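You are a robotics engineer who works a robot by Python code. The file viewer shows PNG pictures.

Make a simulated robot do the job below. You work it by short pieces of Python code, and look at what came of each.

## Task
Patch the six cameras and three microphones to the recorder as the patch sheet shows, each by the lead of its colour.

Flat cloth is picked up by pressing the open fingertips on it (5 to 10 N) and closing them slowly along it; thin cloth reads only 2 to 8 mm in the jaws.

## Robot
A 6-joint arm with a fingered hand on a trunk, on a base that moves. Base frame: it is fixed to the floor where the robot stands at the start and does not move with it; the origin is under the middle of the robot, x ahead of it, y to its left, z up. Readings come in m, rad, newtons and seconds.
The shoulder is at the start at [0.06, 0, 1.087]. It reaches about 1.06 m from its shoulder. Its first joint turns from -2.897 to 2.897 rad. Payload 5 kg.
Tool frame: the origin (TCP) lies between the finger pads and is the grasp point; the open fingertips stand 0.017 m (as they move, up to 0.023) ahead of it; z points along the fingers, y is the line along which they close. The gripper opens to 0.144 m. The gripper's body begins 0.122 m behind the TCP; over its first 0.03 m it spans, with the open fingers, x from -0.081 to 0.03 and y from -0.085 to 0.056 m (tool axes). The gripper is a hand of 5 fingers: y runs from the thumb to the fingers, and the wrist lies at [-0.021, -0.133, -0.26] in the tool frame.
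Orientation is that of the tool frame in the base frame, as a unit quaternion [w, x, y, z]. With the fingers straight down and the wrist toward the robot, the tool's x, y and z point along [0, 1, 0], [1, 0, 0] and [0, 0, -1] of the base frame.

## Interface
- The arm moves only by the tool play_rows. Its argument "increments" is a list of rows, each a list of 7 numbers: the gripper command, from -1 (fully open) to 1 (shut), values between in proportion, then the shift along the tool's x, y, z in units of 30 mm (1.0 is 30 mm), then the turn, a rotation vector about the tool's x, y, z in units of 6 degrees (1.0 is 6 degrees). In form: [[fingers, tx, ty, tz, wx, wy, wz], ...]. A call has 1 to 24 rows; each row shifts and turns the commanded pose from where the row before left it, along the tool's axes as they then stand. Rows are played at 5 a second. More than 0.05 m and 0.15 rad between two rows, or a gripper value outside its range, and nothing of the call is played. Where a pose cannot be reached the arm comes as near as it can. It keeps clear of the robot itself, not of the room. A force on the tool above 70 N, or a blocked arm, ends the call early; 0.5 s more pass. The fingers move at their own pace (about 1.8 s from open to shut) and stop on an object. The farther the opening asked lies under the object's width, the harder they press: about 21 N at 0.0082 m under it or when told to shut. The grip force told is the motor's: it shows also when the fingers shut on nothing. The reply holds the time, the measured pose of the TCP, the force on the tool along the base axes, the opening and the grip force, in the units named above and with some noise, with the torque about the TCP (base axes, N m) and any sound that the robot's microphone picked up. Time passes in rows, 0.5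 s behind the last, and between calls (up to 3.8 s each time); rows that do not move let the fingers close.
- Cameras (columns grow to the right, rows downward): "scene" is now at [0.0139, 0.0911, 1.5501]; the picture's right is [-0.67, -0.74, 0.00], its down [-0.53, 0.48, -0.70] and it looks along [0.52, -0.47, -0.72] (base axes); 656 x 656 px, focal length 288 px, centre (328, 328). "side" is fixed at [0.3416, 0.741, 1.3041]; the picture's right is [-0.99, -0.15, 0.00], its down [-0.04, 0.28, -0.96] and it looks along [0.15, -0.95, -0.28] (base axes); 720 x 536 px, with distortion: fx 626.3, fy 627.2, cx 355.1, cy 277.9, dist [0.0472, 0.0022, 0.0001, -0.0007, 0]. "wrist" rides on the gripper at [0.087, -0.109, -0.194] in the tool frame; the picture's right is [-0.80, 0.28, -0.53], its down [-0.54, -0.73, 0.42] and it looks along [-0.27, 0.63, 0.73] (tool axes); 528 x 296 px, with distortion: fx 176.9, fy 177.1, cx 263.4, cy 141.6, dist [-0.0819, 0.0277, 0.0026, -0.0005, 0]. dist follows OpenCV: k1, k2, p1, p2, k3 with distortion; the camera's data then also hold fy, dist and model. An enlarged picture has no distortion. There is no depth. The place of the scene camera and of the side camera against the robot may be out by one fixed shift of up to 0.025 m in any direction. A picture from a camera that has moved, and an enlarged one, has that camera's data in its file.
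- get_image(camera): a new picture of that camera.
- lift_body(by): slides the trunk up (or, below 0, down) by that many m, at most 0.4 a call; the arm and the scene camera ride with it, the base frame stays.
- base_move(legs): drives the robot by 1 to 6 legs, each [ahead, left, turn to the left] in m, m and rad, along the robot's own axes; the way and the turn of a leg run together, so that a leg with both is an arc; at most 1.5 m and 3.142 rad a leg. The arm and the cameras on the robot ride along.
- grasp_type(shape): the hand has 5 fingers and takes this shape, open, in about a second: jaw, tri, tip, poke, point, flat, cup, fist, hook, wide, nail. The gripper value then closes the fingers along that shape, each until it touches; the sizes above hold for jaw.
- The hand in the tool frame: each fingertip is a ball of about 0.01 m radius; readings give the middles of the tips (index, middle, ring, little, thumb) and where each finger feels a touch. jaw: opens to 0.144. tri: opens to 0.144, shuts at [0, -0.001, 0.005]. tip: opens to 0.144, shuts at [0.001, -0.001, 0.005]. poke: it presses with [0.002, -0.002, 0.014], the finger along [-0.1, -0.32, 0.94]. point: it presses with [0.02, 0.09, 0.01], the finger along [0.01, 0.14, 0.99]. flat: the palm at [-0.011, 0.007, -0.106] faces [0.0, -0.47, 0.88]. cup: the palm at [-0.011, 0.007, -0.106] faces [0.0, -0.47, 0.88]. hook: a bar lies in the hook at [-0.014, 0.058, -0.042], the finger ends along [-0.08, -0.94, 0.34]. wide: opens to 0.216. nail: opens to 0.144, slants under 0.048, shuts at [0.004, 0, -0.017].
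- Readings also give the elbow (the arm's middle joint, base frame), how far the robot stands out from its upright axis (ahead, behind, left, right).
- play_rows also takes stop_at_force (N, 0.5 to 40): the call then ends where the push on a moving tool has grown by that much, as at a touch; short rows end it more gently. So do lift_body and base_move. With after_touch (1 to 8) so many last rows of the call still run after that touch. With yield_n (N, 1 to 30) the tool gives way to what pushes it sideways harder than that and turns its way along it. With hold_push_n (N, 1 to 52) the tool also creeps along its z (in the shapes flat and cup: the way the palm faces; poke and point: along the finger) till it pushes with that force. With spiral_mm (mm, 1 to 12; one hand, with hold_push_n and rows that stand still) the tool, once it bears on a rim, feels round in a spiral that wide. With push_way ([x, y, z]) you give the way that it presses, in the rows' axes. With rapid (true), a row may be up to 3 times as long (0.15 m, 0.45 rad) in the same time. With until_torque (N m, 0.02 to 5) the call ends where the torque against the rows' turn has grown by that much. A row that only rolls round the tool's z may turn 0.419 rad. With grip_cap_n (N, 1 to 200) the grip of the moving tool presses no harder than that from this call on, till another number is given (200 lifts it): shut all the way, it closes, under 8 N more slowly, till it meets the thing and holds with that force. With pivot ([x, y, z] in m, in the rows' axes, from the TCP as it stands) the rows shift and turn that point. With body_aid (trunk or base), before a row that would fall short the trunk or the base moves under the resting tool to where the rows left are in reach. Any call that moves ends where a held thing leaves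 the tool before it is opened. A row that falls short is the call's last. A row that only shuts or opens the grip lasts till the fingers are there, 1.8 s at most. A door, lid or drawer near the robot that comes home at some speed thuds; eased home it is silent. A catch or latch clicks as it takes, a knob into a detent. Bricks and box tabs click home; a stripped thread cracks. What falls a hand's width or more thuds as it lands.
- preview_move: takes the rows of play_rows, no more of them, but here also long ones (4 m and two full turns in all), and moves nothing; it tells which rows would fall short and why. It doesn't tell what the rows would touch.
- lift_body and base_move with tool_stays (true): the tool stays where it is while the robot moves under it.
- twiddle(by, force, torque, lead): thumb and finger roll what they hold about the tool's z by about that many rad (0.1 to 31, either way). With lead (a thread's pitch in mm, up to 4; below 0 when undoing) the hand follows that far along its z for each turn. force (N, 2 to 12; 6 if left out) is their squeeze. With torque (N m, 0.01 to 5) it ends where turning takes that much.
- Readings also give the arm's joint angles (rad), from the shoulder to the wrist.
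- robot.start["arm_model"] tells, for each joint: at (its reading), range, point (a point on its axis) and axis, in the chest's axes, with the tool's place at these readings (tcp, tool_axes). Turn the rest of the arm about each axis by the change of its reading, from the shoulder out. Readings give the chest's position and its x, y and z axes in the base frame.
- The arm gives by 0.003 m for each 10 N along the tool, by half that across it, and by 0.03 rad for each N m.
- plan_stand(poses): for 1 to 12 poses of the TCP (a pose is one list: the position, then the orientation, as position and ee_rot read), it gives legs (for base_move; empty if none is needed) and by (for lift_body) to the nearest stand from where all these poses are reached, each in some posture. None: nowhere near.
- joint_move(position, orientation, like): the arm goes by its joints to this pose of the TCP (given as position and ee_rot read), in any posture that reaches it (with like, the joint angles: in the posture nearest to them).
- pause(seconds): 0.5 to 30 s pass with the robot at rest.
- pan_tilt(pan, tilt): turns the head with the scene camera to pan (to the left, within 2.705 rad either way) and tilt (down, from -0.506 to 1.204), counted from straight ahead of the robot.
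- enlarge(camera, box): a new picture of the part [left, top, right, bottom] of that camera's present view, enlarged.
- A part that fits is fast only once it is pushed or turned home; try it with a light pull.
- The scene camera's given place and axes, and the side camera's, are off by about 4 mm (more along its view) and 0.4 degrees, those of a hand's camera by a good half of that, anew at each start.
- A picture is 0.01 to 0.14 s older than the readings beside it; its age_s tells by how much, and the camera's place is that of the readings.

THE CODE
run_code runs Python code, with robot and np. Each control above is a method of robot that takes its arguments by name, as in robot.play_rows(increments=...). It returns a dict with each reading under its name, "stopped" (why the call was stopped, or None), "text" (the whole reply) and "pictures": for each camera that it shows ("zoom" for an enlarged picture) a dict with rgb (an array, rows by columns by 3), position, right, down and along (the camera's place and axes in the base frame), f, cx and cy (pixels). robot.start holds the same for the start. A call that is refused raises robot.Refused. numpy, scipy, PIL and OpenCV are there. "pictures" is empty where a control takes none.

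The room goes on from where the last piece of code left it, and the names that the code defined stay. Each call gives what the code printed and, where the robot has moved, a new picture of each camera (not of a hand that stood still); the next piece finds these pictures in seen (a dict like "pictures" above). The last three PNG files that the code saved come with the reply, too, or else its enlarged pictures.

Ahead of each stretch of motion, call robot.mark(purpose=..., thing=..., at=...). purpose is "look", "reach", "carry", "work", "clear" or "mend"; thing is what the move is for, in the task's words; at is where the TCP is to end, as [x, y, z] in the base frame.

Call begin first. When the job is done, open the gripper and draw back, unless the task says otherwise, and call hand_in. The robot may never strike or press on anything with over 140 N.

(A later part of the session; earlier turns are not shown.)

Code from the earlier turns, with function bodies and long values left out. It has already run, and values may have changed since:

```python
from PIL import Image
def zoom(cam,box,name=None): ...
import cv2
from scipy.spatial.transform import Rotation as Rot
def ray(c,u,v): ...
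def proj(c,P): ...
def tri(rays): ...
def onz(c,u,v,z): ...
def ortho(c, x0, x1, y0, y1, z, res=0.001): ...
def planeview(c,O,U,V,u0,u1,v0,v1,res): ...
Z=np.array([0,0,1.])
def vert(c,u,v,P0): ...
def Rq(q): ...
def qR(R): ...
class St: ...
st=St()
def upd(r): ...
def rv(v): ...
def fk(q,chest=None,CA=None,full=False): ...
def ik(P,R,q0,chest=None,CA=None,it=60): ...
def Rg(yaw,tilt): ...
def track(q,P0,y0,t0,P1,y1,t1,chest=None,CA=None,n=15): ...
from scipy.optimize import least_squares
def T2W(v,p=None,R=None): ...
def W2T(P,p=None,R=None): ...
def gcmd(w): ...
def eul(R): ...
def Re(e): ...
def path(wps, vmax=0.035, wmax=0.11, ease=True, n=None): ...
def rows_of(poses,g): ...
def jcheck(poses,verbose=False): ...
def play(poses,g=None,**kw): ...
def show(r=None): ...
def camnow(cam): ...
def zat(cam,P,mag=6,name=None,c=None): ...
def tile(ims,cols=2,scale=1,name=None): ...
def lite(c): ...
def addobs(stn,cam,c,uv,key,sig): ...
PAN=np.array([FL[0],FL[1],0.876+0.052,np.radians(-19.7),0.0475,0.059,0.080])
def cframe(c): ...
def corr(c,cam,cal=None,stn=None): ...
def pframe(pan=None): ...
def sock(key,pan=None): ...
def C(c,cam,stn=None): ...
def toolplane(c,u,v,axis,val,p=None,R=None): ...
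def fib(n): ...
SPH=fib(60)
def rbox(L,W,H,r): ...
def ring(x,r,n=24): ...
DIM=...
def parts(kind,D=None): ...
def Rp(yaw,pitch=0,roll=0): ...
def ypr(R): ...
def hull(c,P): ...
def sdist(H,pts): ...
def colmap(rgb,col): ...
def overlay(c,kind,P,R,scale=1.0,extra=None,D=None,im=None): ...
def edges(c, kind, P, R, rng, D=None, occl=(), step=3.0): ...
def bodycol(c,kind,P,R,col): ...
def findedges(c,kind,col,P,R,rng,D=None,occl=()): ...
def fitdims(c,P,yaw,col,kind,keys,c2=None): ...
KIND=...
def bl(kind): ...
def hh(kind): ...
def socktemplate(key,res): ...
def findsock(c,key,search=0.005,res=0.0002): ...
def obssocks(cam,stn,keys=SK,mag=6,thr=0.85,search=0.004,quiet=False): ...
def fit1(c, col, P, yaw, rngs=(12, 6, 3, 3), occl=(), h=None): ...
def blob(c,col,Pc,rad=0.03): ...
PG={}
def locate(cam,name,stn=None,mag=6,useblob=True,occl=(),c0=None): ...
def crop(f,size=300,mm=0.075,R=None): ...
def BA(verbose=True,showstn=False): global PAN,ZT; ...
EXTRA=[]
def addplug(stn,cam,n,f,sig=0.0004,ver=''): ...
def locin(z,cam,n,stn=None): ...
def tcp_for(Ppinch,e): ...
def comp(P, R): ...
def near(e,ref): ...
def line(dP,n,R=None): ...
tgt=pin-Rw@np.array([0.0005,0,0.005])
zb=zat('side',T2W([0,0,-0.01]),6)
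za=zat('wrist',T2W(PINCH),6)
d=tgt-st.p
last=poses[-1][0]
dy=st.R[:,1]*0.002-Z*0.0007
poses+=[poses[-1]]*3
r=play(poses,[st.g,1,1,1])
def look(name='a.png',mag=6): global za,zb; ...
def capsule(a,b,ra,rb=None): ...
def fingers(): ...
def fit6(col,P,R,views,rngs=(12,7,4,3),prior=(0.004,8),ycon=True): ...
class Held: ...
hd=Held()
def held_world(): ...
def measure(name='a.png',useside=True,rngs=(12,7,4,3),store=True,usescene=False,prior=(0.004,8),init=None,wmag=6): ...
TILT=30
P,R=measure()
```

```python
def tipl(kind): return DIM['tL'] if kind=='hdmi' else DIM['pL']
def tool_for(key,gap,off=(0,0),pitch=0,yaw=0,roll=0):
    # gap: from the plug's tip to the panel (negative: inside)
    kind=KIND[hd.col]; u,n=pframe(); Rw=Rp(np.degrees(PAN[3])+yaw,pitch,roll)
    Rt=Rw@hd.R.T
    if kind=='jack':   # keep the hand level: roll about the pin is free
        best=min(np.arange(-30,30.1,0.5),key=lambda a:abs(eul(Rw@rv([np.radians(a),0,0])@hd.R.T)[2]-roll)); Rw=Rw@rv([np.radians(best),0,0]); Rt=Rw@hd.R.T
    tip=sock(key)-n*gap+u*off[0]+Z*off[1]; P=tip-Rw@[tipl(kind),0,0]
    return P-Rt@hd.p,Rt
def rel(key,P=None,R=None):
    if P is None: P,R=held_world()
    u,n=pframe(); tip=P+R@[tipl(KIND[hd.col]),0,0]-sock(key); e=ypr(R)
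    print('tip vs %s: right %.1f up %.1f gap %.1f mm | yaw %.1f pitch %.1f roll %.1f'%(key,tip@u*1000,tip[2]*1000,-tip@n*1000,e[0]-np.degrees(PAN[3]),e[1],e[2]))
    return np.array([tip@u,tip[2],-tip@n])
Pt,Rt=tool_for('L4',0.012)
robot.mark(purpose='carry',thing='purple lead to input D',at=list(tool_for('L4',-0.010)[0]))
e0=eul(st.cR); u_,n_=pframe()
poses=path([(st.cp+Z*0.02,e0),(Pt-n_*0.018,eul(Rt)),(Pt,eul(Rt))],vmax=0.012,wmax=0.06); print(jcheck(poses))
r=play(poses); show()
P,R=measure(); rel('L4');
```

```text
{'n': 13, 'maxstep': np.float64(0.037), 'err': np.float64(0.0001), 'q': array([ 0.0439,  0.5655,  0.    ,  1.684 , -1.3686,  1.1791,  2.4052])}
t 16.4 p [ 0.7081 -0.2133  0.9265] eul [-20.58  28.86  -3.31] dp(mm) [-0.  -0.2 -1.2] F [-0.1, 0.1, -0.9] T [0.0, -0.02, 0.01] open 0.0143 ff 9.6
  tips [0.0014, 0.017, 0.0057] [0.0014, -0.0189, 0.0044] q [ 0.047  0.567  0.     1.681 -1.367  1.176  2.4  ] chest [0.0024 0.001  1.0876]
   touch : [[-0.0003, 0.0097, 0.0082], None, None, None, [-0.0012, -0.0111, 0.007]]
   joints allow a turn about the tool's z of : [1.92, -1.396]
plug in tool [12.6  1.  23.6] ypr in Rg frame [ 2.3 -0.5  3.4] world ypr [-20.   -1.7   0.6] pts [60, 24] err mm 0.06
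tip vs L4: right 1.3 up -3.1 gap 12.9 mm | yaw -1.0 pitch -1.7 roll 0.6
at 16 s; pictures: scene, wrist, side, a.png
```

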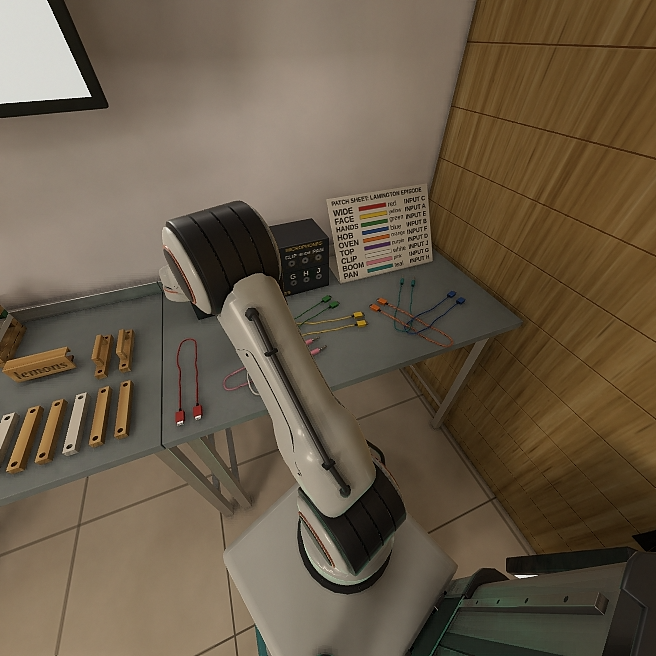

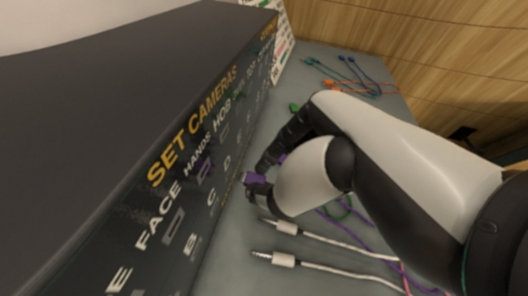

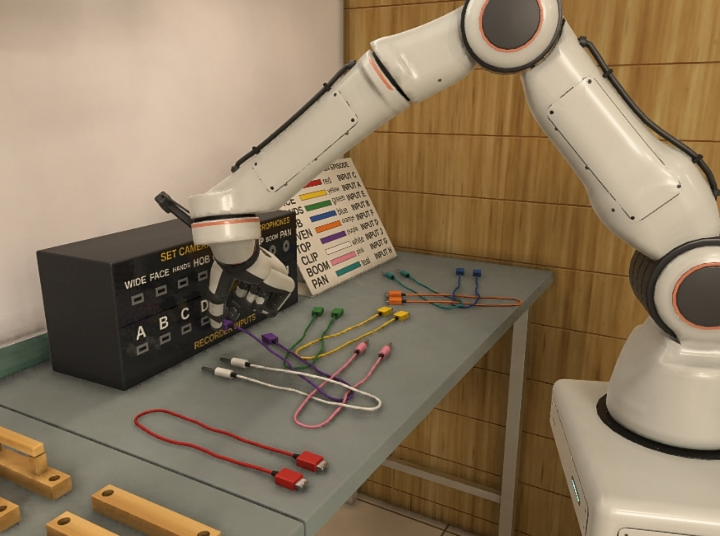

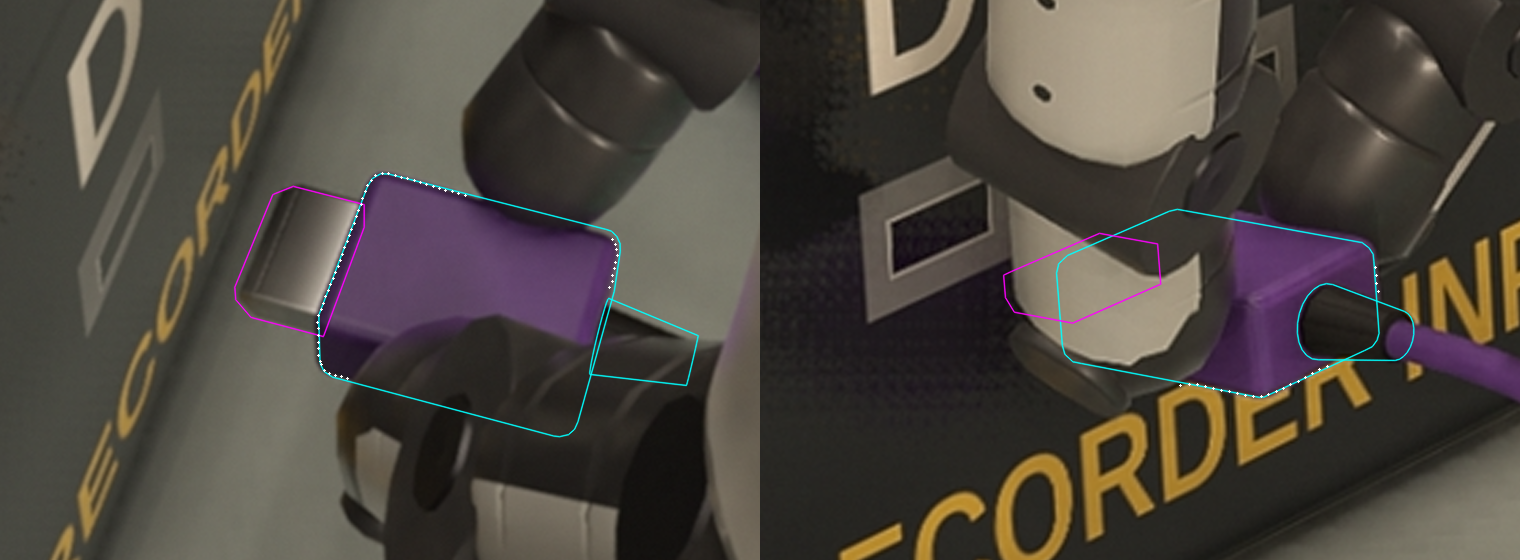

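```python
def stationfix(key,thr=0.8,verbose=True,add=None):
    c0=camnow('wrist'); k=int(key[1]); obs=[]
    for kk in [r_+str(j) for r_ in 'LU' for j in range(max(1,k-2),min(9,k+2)+1)]:
        if kk in FILLED: continue
        cc=C(c0,'wrist'); uv=proj(cc,sock(kk))
        if (sock(kk)-c0['position'])@c0['along']<0.03 or not(15<uv[0]<513 and 15<uv[1]<281): continue
        z=zat('wrist',sock(kk),5,c=cc); f=findsock(C(z,'wrist'),kk,0.006)
        if f and f[1]>thr: obs.append((z,f[0],kk,f[1]))
    if add is not None:
        for z,uv,kk,s_ in obs:
            if s_>0.85: addobs(add,'wrist',z,uv,kk,0.0003)
    def res(x):
        out=[x[:3]/0.0008,x[3:]/0.002]
        for z,uv,kk,s_ in obs:
            c=corr(z,'wrist',None,x); out.append((proj(c,sock(kk))-uv)*((sock(kk)-c['position'])@c['along'])/c['f']/0.00015)
        return np.concatenate(out)
    s=least_squares(res,np.zeros(6),x_scale=0.001,loss='cauchy',f_scale=2.0)
    if verbose: print('station fix',(s.x*1000).round(1),[o[2] for o in obs],'res mm',(np.abs(s.fun[6:]).max()*0.15).round(2) if obs else None)
    return s.x
FILLED=set()
def measure(name='a.png',key=None,useside=True,rngs=(12,7,4,3),store=True,usescene=False,prior=(0.004,8),init=None,wmag=6,add=None):
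    P,R=held_world() if init is None else init; kind=KIND[hd.col]; mid=P+R@[(-0.005 if kind=='hdmi' else 0.0),0,0]
    th,ix,rest=fingers(); fx=stationfix(key,add=add) if key else None
    zw_=zat('wrist',mid,wmag); zs_=zat('side',mid,6); cw=corr(zw_,'wrist',None,fx); cs=C(zs_,'side')
    def front(c,Qs): return [Q for Q in Qs if np.linalg.norm(Q.mean(0)-c['position'])<np.linalg.norm(P+R@[-0.015,0,0]-c['position'])-0.004]
    views=[(cw,th+ix)]
    if useside: views.append((cs,front(cs,th+ix+rest)))
    if usescene:
        cc=C(zat('scene',mid,6),'scene'); views.append((cc,front(cc,th+ix+rest)))
    P,R,Es,e=fit6(hd.col,P,R,views,rngs,prior)
    if store: hd.p=W2T(P); hd.R=st.R.T@R
    ims=[]
    for k,c in enumerate([cw,cs]+([cc] if usescene else [])):
        ppm=c['f']/((mid-c['position'])@c['along']); sc=(9500 if (not usescene and kind=='hdmi') else 7000)/ppm
        E=Es[k] if (useside or k==0) else (Es[-1] if k==2 else None)
        im=overlay(c,kind,P,R,sc,E); uv=(proj(c,mid)+.5)*sc-.5
        if key:
            u,n=pframe(); O=sock(key)
            Q=np.array([O+u*a*0.0072+Z*b*0.0026 for a,b in((-1,-1),(1,-1),(1,1),(-1,1))]) if kind=='hdmi' else np.array([O+0.0035*(u*np.cos(t)+Z*np.sin(t)) for t in np.arange(16)*np.pi/8])
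            cv2.polylines(im,[np.round(((proj(c,Q)+.5)*sc-.5)*16).astype(np.int32)],True,(0,255,0),1,cv2.LINE_AA,4)
        ims.append(cv2.getRectSubPix(im,(700 if not usescene else 560,460),(float(round(uv[0]))+.5,float(round(uv[1]))+.5)))
    Image.fromarray(np.concatenate(ims,1)).save(name)
    print('plug in tool',(W2T(P)*1000).round(1),'ypr in grip',ypr((Re([0,TILT,0])@st.R.T@R)).round(1),'pts',[len(E) for E in Es],'err mm',round(e,2))
    hd.last=(P,R,cw,cs)
    if key: rel(key,P,R)
    return P,R
P,R=measure(key='L4',add=3); P,R=measure(key='L4')
```

```text
station fix [-1.   0.1  0.5  0.8  0.1 -0.2] ['L2', 'L3', 'L4', 'L5', 'L6', 'U2', 'U3', 'U4', 'U6'] res mm 0.15
plug in tool [12.2  0.7 21.9] ypr in grip [1.2 1.3 1.2] pts [60, 41] err mm 0.09
tip vs L4: right 1.1 up -1.4 gap 14.0 mm | yaw -2.0 pitch 0.1 roll -1.7
station fix [-1.   0.1  0.5  0.8  0.2 -0.2] ['L2', 'L3', 'L4', 'L5', 'L6', 'U2', 'U3', 'U4', 'U6'] res mm 0.15
plug in tool [12.2  0.8 22. ] ypr in grip [1.1 1.  1.2] pts [60, 42] err mm 0.07
tip vs L4: right 1.2 up -1.5 gap 13.9 mm | yaw -2.0 pitch -0.2 roll -1.7
at 16 s; pictures: a.png
```

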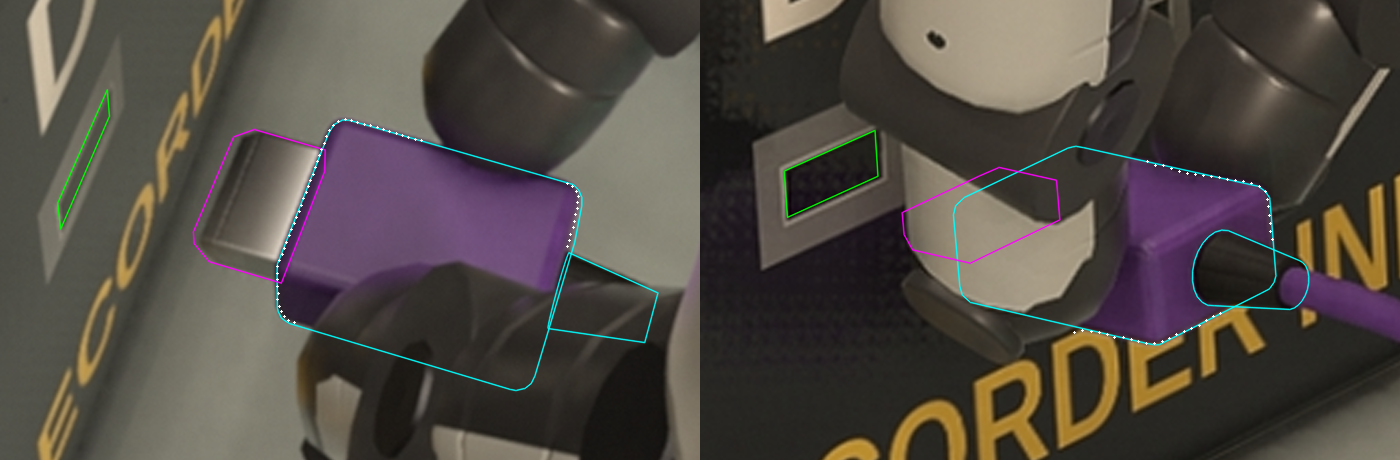

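```python
def approach(key,gap,n=3,off=(0,0),**kw):
    Pt,Rt=tool_for(key,gap,off); Pc_,e=comp(Pt,Rt); Rc=Re(e); u,nn=pframe()
    d=Pc_-st.cp; da=nn*(d@nn); dl=d-da; w=Rot.from_matrix(st.cR.T@Rc).as_rotvec(); poses=[]
    for i in range(n):
        s=(i+1)/n; sl=min(1,(i+1)/max(n-1,1)); poses.append((st.cp+da*s+dl*sl,st.cR@rv(w*sl)))
    return play(poses,**kw)
robot.mark(purpose='work',thing='push purple plug into input D',at=list(tool_for('L4',-0.010)[0]))
r=approach('L4',0.002,4,stop_at_force=4); show(); rel('L4')
P,R=measure(key='L4')
```

```text
t 17.7 p [ 0.7197 -0.2199  0.9298] eul [-19.5   29.01  -1.39] dp(mm) [ 0.5 -2.6  0.7] F [0.5, -0.1, -0.3] T [0.04, -0.02, 0.0] open 0.0143 ff 9.7
  tips [0.0014, 0.017, 0.0057] [0.0014, -0.0189, 0.0044] q [ 0.07   0.564  0.     1.667 -1.337  1.119  2.372] chest [0.0024 0.001  1.0876]
   touch : [[-0.0006, 0.0094, 0.0076], None, None, None, [-0.0006, -0.0099, 0.0069]]
   joints allow a turn about the tool's z of : [2.094, -1.222]
tip vs L4: right 2.1 up 1.8 gap 0.7 mm | yaw -0.0 pitch -0.0 roll -0.0
station fix [ 0.8  0.2 -0.8  0.6 -1.1  0.4] ['L2', 'L3', 'L5', 'L6', 'U2', 'U3', 'U4', 'U5', 'U6'] res mm 0.11
plug in tool [10.7 -0.6 21. ] ypr in grip [0.8 0.8 1. ] pts [58, 40] err mm 0.07
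tip vs L4: right 0.7 up 1.9 gap 2.5 mm | yaw -0.4 pitch -0.2 roll -0.2
at 18 s; pictures: scene, wrist, side, a.png
```

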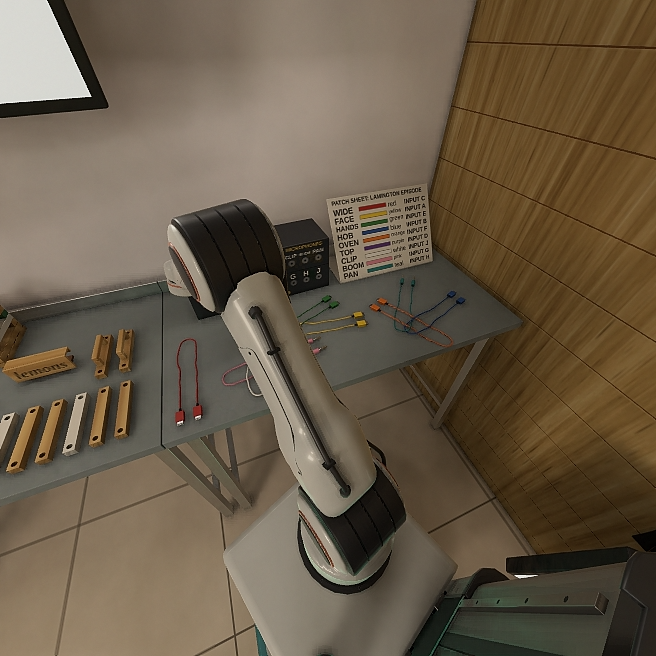

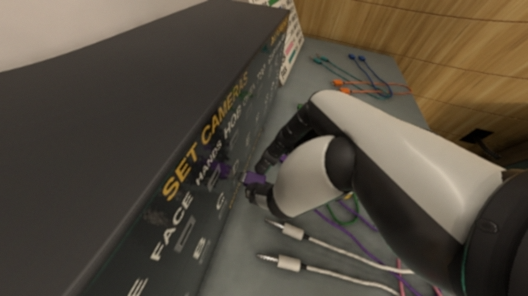

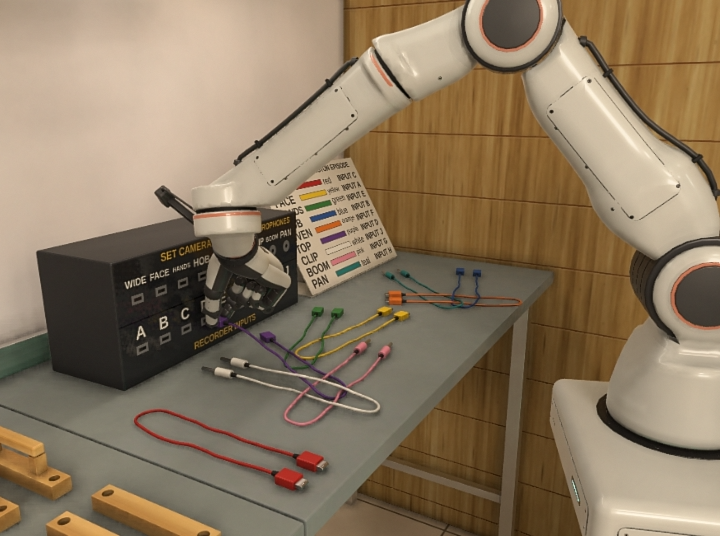

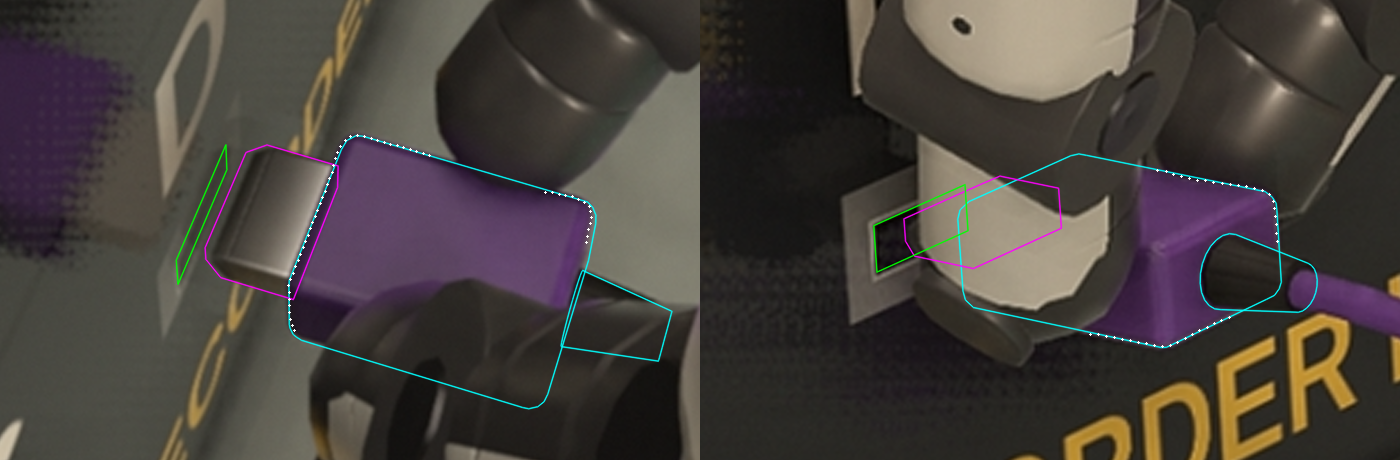

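```python
def feed(key,depth,step=0.0012,stop=4,off=(0,0),gain=1.0,**kw):
    P,R=held_world(); u,n=pframe(); tip=P+R@[tipl(KIND[hd.col]),0,0]-sock(key)
    dl=-(u*(tip@u-off[0])+Z*(tip[2]-off[1]))*gain; da=depth-tip@n; m=max(2,int(np.ceil(da/step)))
    poses=[(st.cp+dl+n*da*i/m,st.cR) for i in range(m+1)]
    return play(poses,stop_at_force=stop,**kw)
def F():
    f=np.array(st.r.get('mean force',st.r['ft_force'])); u,n=pframe(); print('force: back %.1f right %.1f up %.1f'%(-f@n,f@u,f[2]))
r=feed('L4',0.004); show(); F(); rel('L4')
P,R=measure(key='L4')
```

```text
t 19.7 p [ 0.7232 -0.2191  0.9269] eul [-19.5   29.01  -1.39] dp(mm) [-2.3 -0.4 -0.3] F [-4.1, 1.9, 1.2] T [0.01, -0.01, -0.03] open 0.0144 ff 20.2
  tips [0.0014, 0.016, 0.0045] [-0.0004, -0.0175, 0.0034] q [ 0.07   0.581  0.     1.644 -1.335  1.122  2.363] chest [0.002  0.0011 1.0876]
   touch : [[0.0004, 0.0099, 0.0059], None, None, None, [-0.0005, -0.0099, 0.0071]]
   joints allow a turn about the tool's z of : [2.094, -1.222]
force: back 4.5 right -0.5 up 1.2
tip vs L4: right -1.1 up -1.0 gap -0.6 mm | yaw -0.4 pitch -0.2 roll -0.2
station fix [-0.5  0.1 -0.2  1.2 -0.2 -1.1] ['L2', 'L3', 'L5', 'L6', 'U2', 'U3', 'U4', 'U5', 'U6'] res mm 0.09
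plug in tool [13.2 -0.4 20.2] ypr in grip [1.9 3.  0. ] pts [62, 33] err mm 0.07
tip vs L4: right -1.2 up 1.3 gap -2.4 mm | yaw 0.7 pitch 2.0 roll -1.1
at 20 s; pictures: scene, wrist, side, a.png
```

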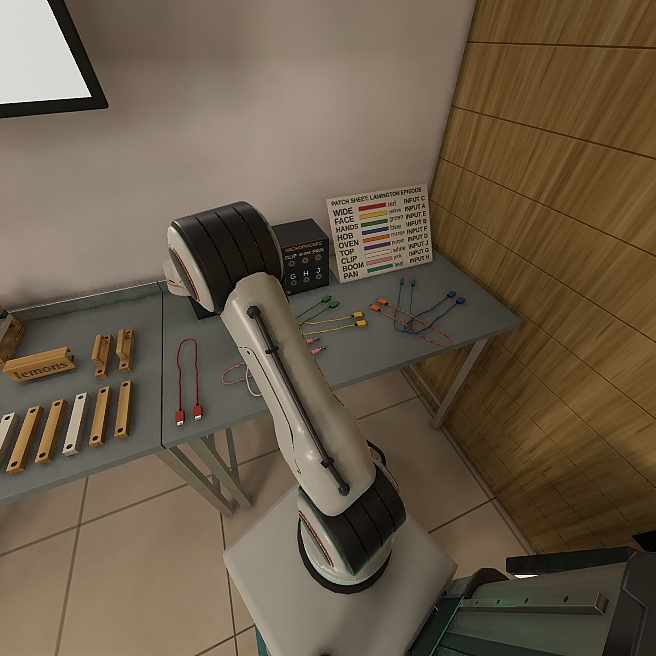

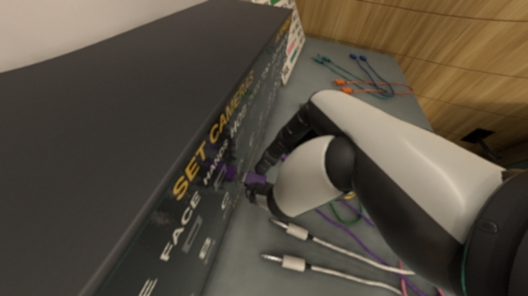

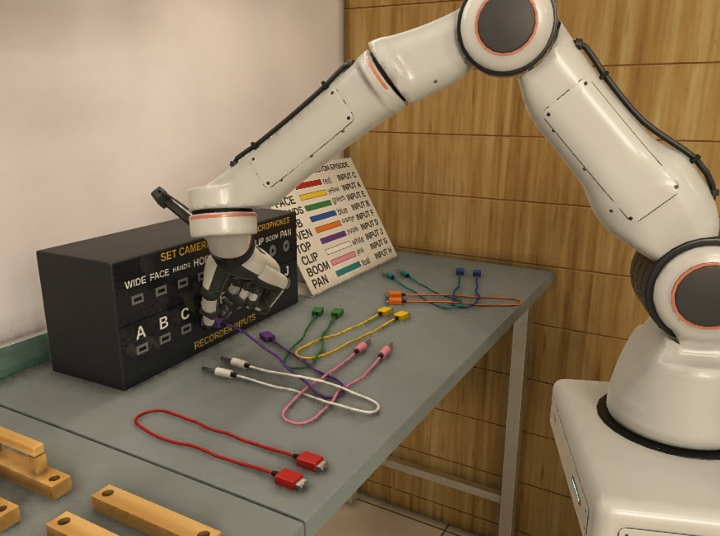

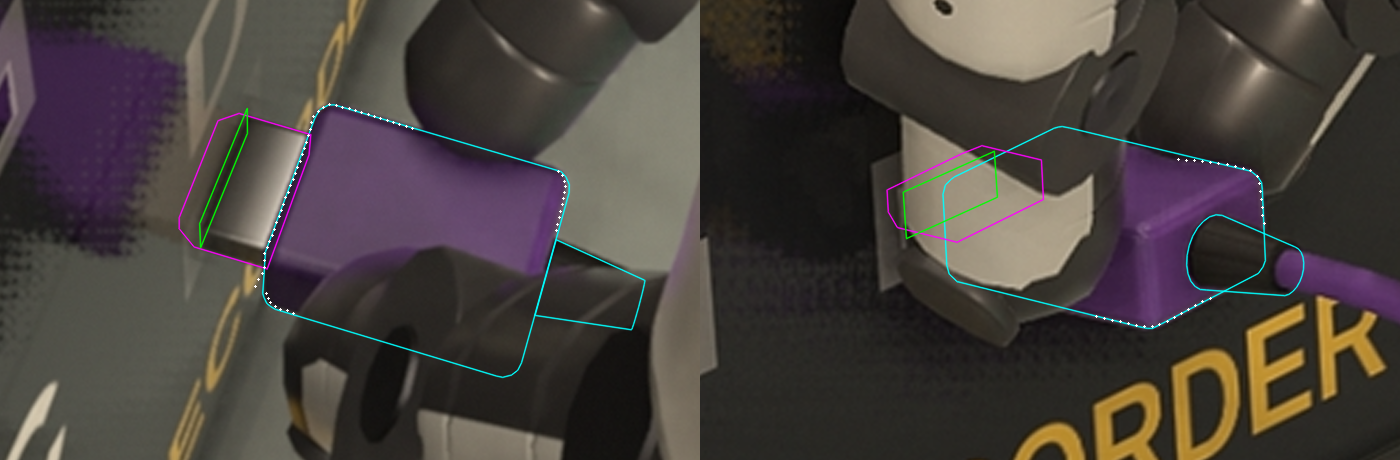

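```python
u_,n_=pframe()
def push(d,step=0.0015,stop=12,lat=(0,0)):
    u,n=pframe(); m=int(np.ceil(abs(d)/step)); return play(line(n*d+u*lat[0]+Z*lat[1],m),stop_at_force=stop)
r=push(0.012,stop=12); print(r['text']); show(); F(); rel('L4')
P,R=measure(key='L4')
```

```text
t: 21.8
position: [0.7341, -0.2231, 0.9306]
ee_rot: [0.055, 0.954, -0.167, 0.244]
ft_force: [-6.6, 2.8, 6.0]
ft_torque: [0.09, 0.07, 0.03]
opening: 0.0097
finger_force: 21.2
shape: tip
fingertips: [[0.0022, 0.0107, 0.0043], [-0.0116, -0.0031, -0.0839], [-0.0356, -0.0065, -0.0926], [-0.0511, -0.0081, -0.1004], [-0.0016, -0.0081, 0.0026]]
touch: [[-0.003, 0.0085, 0.0132], -, -, -, [-0.0072, -0.0075, 0.012]]
joint angles: [0.075, 0.604, 0.0, 1.599, -1.323, 1.133, 2.332]
elbow: [0.2951, -0.0173, 1.356]
joints allow a turn about the tool's z of: [2.094, -1.222]
trunk travel left (down, up): [-0.496, 0.094]
robot x, y, heading: [0.0026, 0.001, 0.004]
stands out: [0.774, 0.319, 0.319, 0.319]
chest position: [0.0008, 0.0001, 1.0865]
chest axes: [[1.0, 0.0, -0.0006], [0.0, 1.0, -0.0004], [0.0006, 0.0004, 1.0]]
head pan, tilt: [-0.733, 0.798]
t 21.8 p [ 0.7341 -0.2231  0.9306] eul [-19.46  28.92  -1.53] dp(mm) [-2.7 -0.5  3.4] F [-6.6, 2.8, 6.0] T [0.09, 0.07, 0.03] open 0.0097 ff 21.2
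  tips [0.0022, 0.0107, 0.0043] [-0.0016, -0.0081, 0.0026] q [ 0.075  0.604  0.     1.599 -1.323  1.133  2.332] chest [0.0008 0.0001 1.0865]
   touch : [[-0.003, 0.0085, 0.0132], None, None, None, [-0.0072, -0.0075, 0.012]]
   joints allow a turn about the tool's z of : [2.094, -1.222]
force: back 7.2 right -0.5 up 6.0
tip vs L4: right -0.9 up 4.9 gap -14.0 mm | yaw 0.7 pitch 1.9 roll -1.3
station fix [ 0.9  0.8  0.2 -0.1 -0.6 -0.2] ['L5', 'U2', 'U5', 'U6'] res mm 0.17
plug in tool [15.3  0.6 20.3] ypr in grip [ 4.   3.  -0.5] pts [3, 0] err mm 0.04
tip vs L4: right -0.2 up 5.8 gap -15.8 mm | yaw 2.9 pitch 1.9 roll -1.7
at 22 s; pictures: scene, wrist, side, a.png
```

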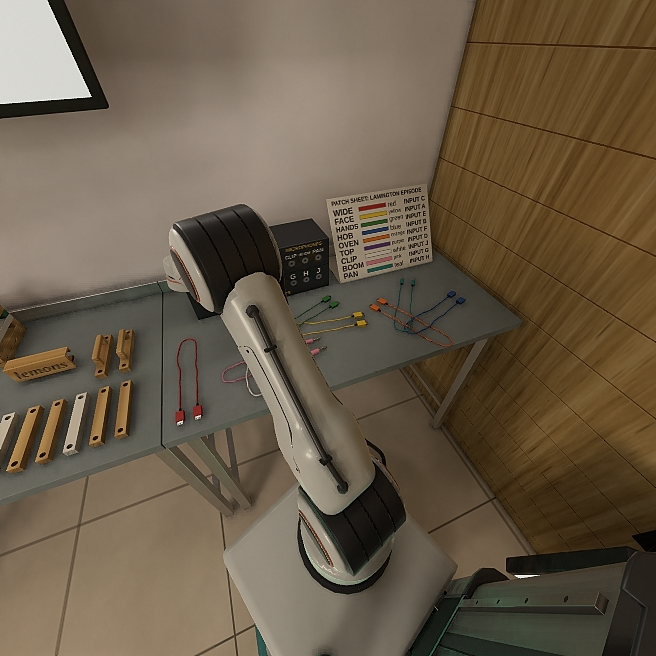

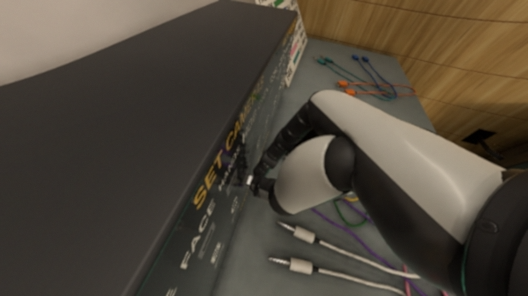

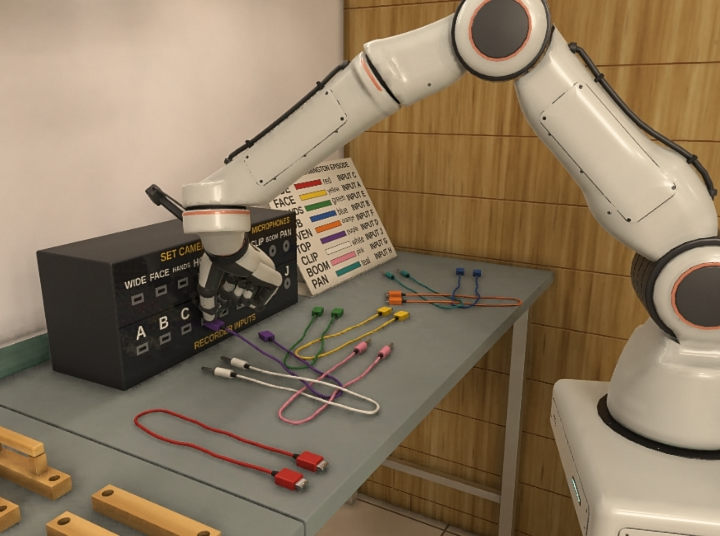

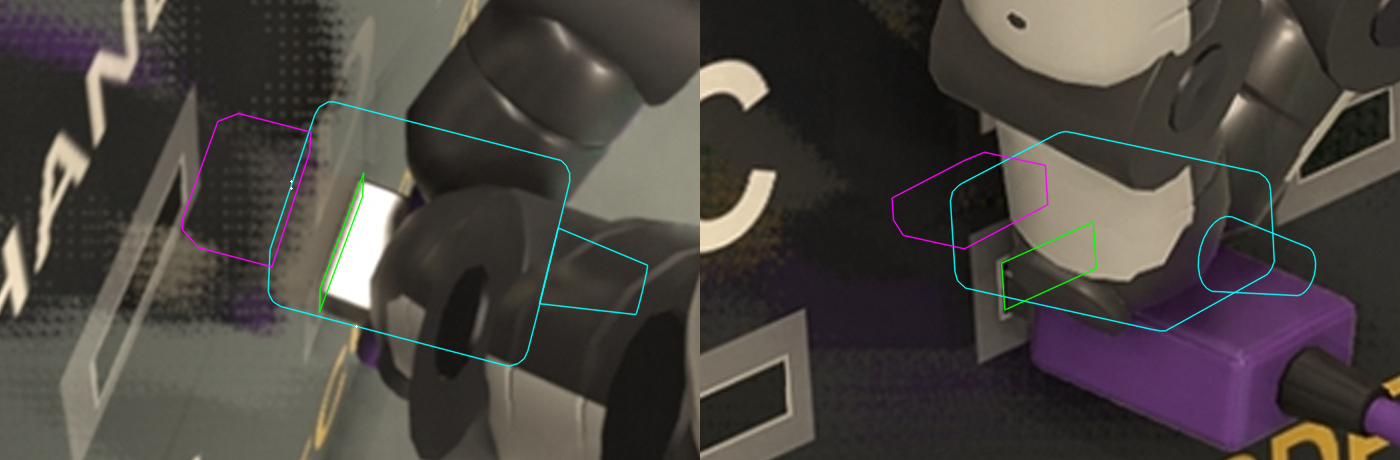

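```python
R=Rp(-19,10,0); P=sock('L4')+n_*0.002-R@[0.010,0,0]
P,R=measure(key='L4',init=(P,R),store=False,rngs=(20,12,7,4,3),prior=(0.003,8))
z1_=zat('side',sock('L4')-n_*0.02,8,'b.png'); z2_=zat('wrist',sock('L4'),9); tile([z2_],1,2,'c.png')
for i in (0,4): print(np.array([n_,u_,Z])@(T2W(st.r['touch'][i])-sock('L4'))*1000, np.array([n_,u_,Z])@(T2W(st.r['fingertips'][i])-sock('L4'))*1000)
```

```text
station fix [ 0.9  0.8  0.2 -0.1 -0.6 -0.2] ['L5', 'U2', 'U5', 'U6'] res mm 0.18
plug in tool [ 6.1  6.9 27. ] ypr in grip [ 3.5 13.6  0.5] pts [0, 65] err mm 0.03
tip vs L4: right 6.2 up -2.5 gap -10.6 mm | yaw 2.6 pitch 12.4 roll -0.8
[-13.7907   7.8344   3.0806] [-13.5866   9.7971  13.4342]
[-17.71    -8.2242   1.7244] [-17.3385  -9.0727  12.6432]
at 22 s; pictures: a.png, b.png, c.png
```

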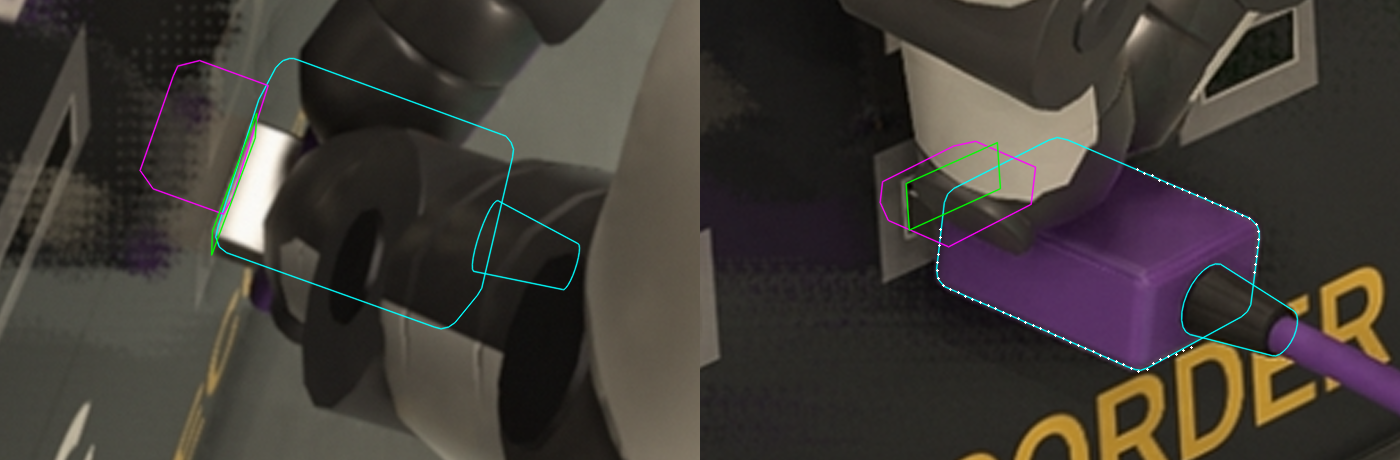

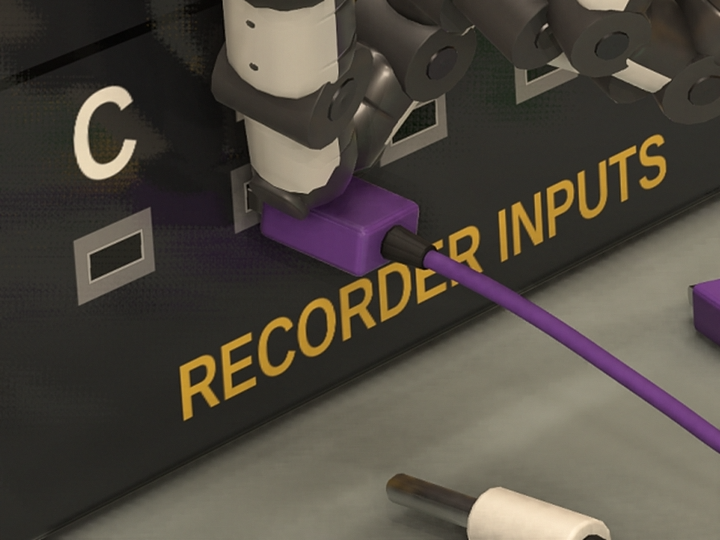

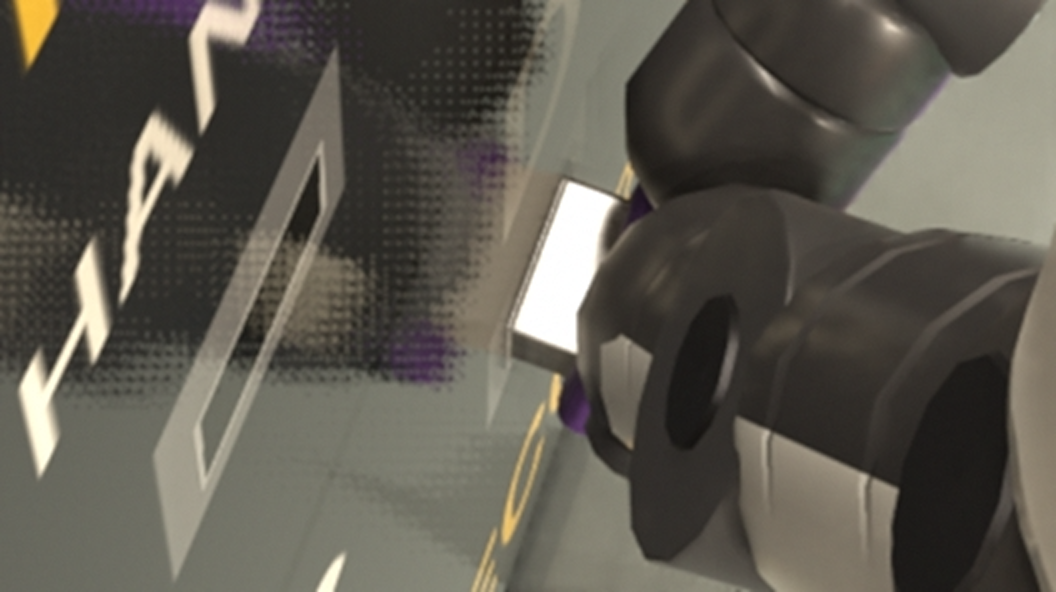

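```python
robot.mark(purpose='mend',thing='regrip purple plug at input D',at=list(sock('L4')-n_*0.025))
g=gcmd(0.028)
poses=[(st.cp+Z*0.004-n_*0.002,st.cR)]*2+[(st.cp+Z*0.003-n_*0.006,st.cR),(st.cp-Z*0.001-n_*0.010,st.cR),(st.cp-Z*0.004-n_*0.011,st.cR)]
r=play(poses,g); show(); F()
R=Rp(-19,8,0); P=sock('L4')+n_*0.0045-R@[0.010,0,0]
P,R=measure(key='L4',init=(P,R),store=True,rngs=(20,12,7,4,3),prior=(0.003,8))
```

```text
t 23.2 p [ 0.7257 -0.2194  0.9232] eul [-19.34  29.04  -1.55] dp(mm) [-0.7 -0.4 -0. ] F [-0.5, 0.2, 0.0] T [0.03, 0.05, -0.06] open 0.0258 ff 0.1
  tips [-0.0002, 0.0232, 0.0067] [-0.0009, -0.0266, 0.0048] q [ 0.07   0.59   0.     1.642 -1.34   1.115  2.375] chest [0.0017 0.0002 1.0864]
   joints allow a turn about the tool's z of : [2.094, -1.222]
force: back 0.5 right -0.0 up 0.0
station fix [-0.4  0.8  0.5  0.9 -0.4  1.1] ['L2', 'L3', 'L6', 'U2', 'U3', 'U5', 'U6'] res mm 0.12
plug in tool [13.8  0.9 18.5] ypr in grip [2.  9.5 1.4] pts [68, 42] err mm 0.04
tip vs L4: right -0.5 up 0.5 gap -4.4 mm | yaw 1.1 pitch 8.5 roll 0.1
at 23 s; pictures: scene, wrist, side, a.png
```

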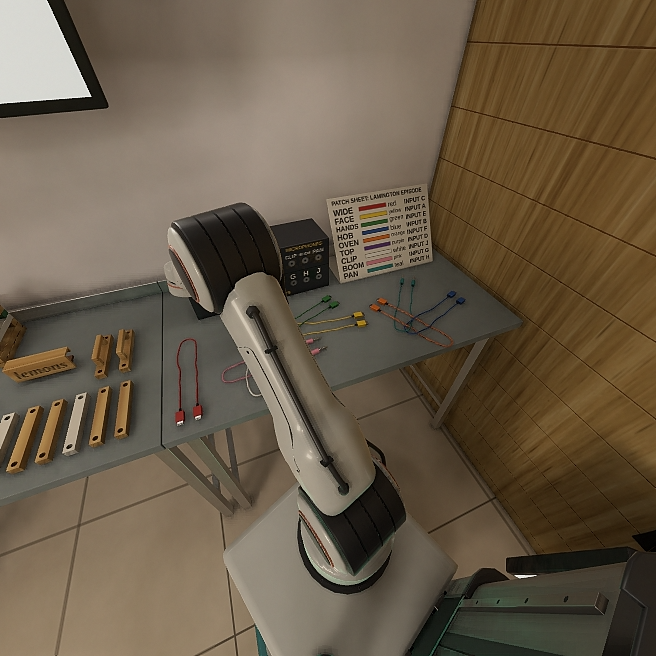

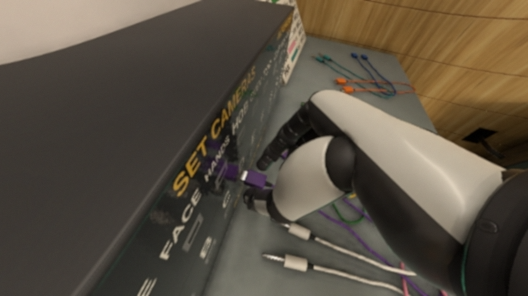

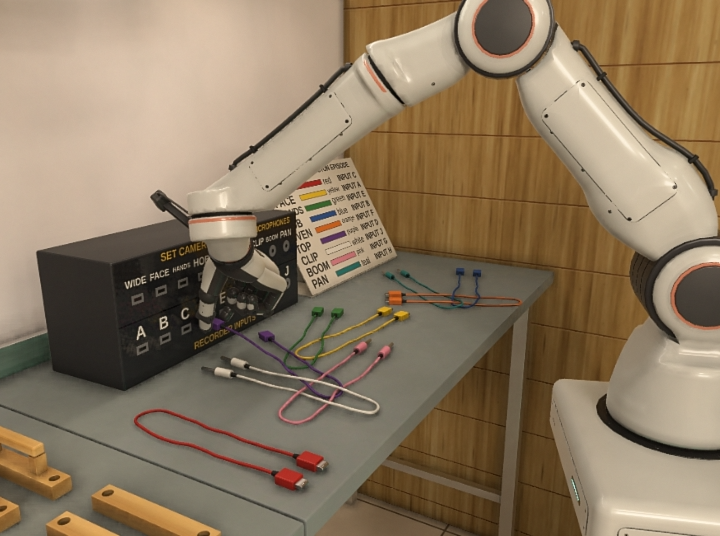

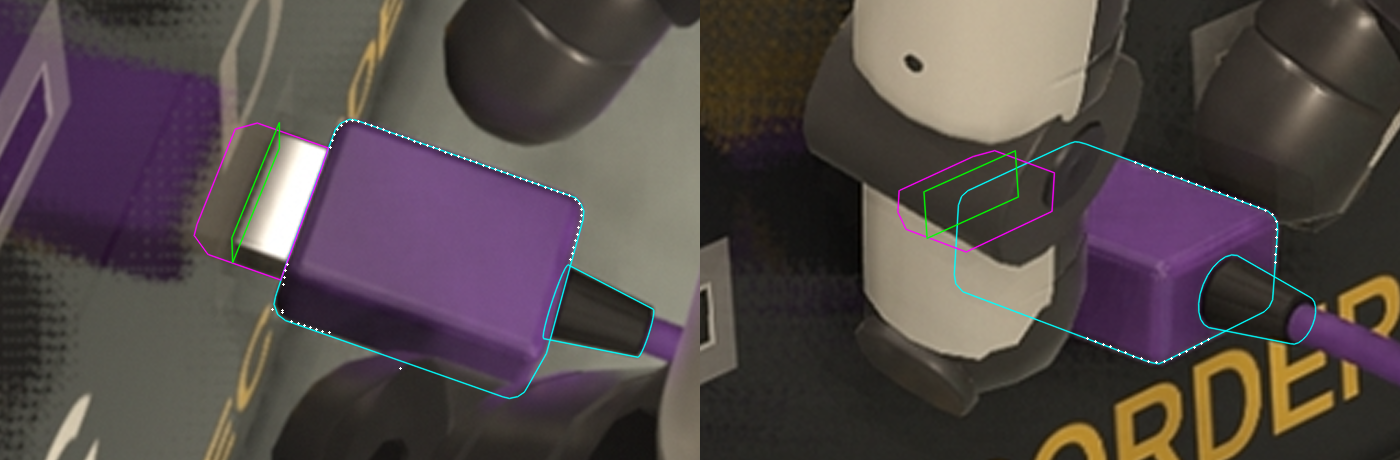

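```python
PINCH=np.array([0.0005,-0.0007,0.0045])
P,R=held_world(); want=P+R@[-0.017,0,0]; d=want-T2W(PINCH); print(np.array([n_,u_,Z])@d*1000)
poses=line(d,2); poses+=[poses[-1]]*3
r=play(poses,[st.g,st.g,st.g,1,1]); show(); F()
P,R=measure(key='L4',init=(P,R),store=True,rngs=(7,4,3),prior=(0.002,4))
def touches():
    P,R=held_world()
    for i in (0,4):
        t=st.r.get('touch',[None]*5)[i]
        print(' finger',i,'in plug frame: touch',None if t is None else (R.T@(T2W(t)-P)*1000).round(1),'ball',(R.T@(T2W(st.r['fingertips'][i])-P)*1000).round(1))
touches()
```

```text
[ 1.5745  2.3893 -8.2413]
t 25.4 p [ 0.7266 -0.222   0.9147] eul [-19.34  29.04  -1.55] dp(mm) [-0.6 -0.2 -0.3] F [2.3, 0.3, 1.7] T [0.03, -0.04, 0.02] open 0.0139 ff 21.2
  tips [0.0002, 0.0156, 0.0054] [0.0001, -0.0188, 0.0035] q [ 0.073  0.606  0.     1.641 -1.346  1.105  2.391] chest [0.0019 0.0002 1.0864]
   mean force : [0.83, 0.1, 0.46]
   touch : [[0.0004, 0.0088, 0.005], None, None, None, [0.0011, -0.0108, 0.0037]]
   joints allow a turn about the tool's z of : [2.094, -1.222]
force: back -0.8 right -0.4 up 0.5
station fix [-0.6  0.7  0.7  0.5  0.1  0.1] ['L2', 'L3', 'L6', 'U2', 'U3', 'U5', 'U6'] res mm 0.15
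plug in tool [16.7 -1.2  9.5] ypr in grip [4.1 9.2 2.1] pts [34, 29] err mm 0.05
tip vs L4: right -1.0 up 1.1 gap -4.3 mm | yaw 3.2 pitch 8.1 roll 0.8
 finger 0 in plug frame: touch [-17.5  -8.8  -1.1] ball [-18.  -15.6  -1.2]
 finger 4 in plug frame: touch [-15.9  10.8  -0.6] ball [-16.3  18.8  -1.2]
at 25 s; pictures: scene, wrist, side, a.png
```

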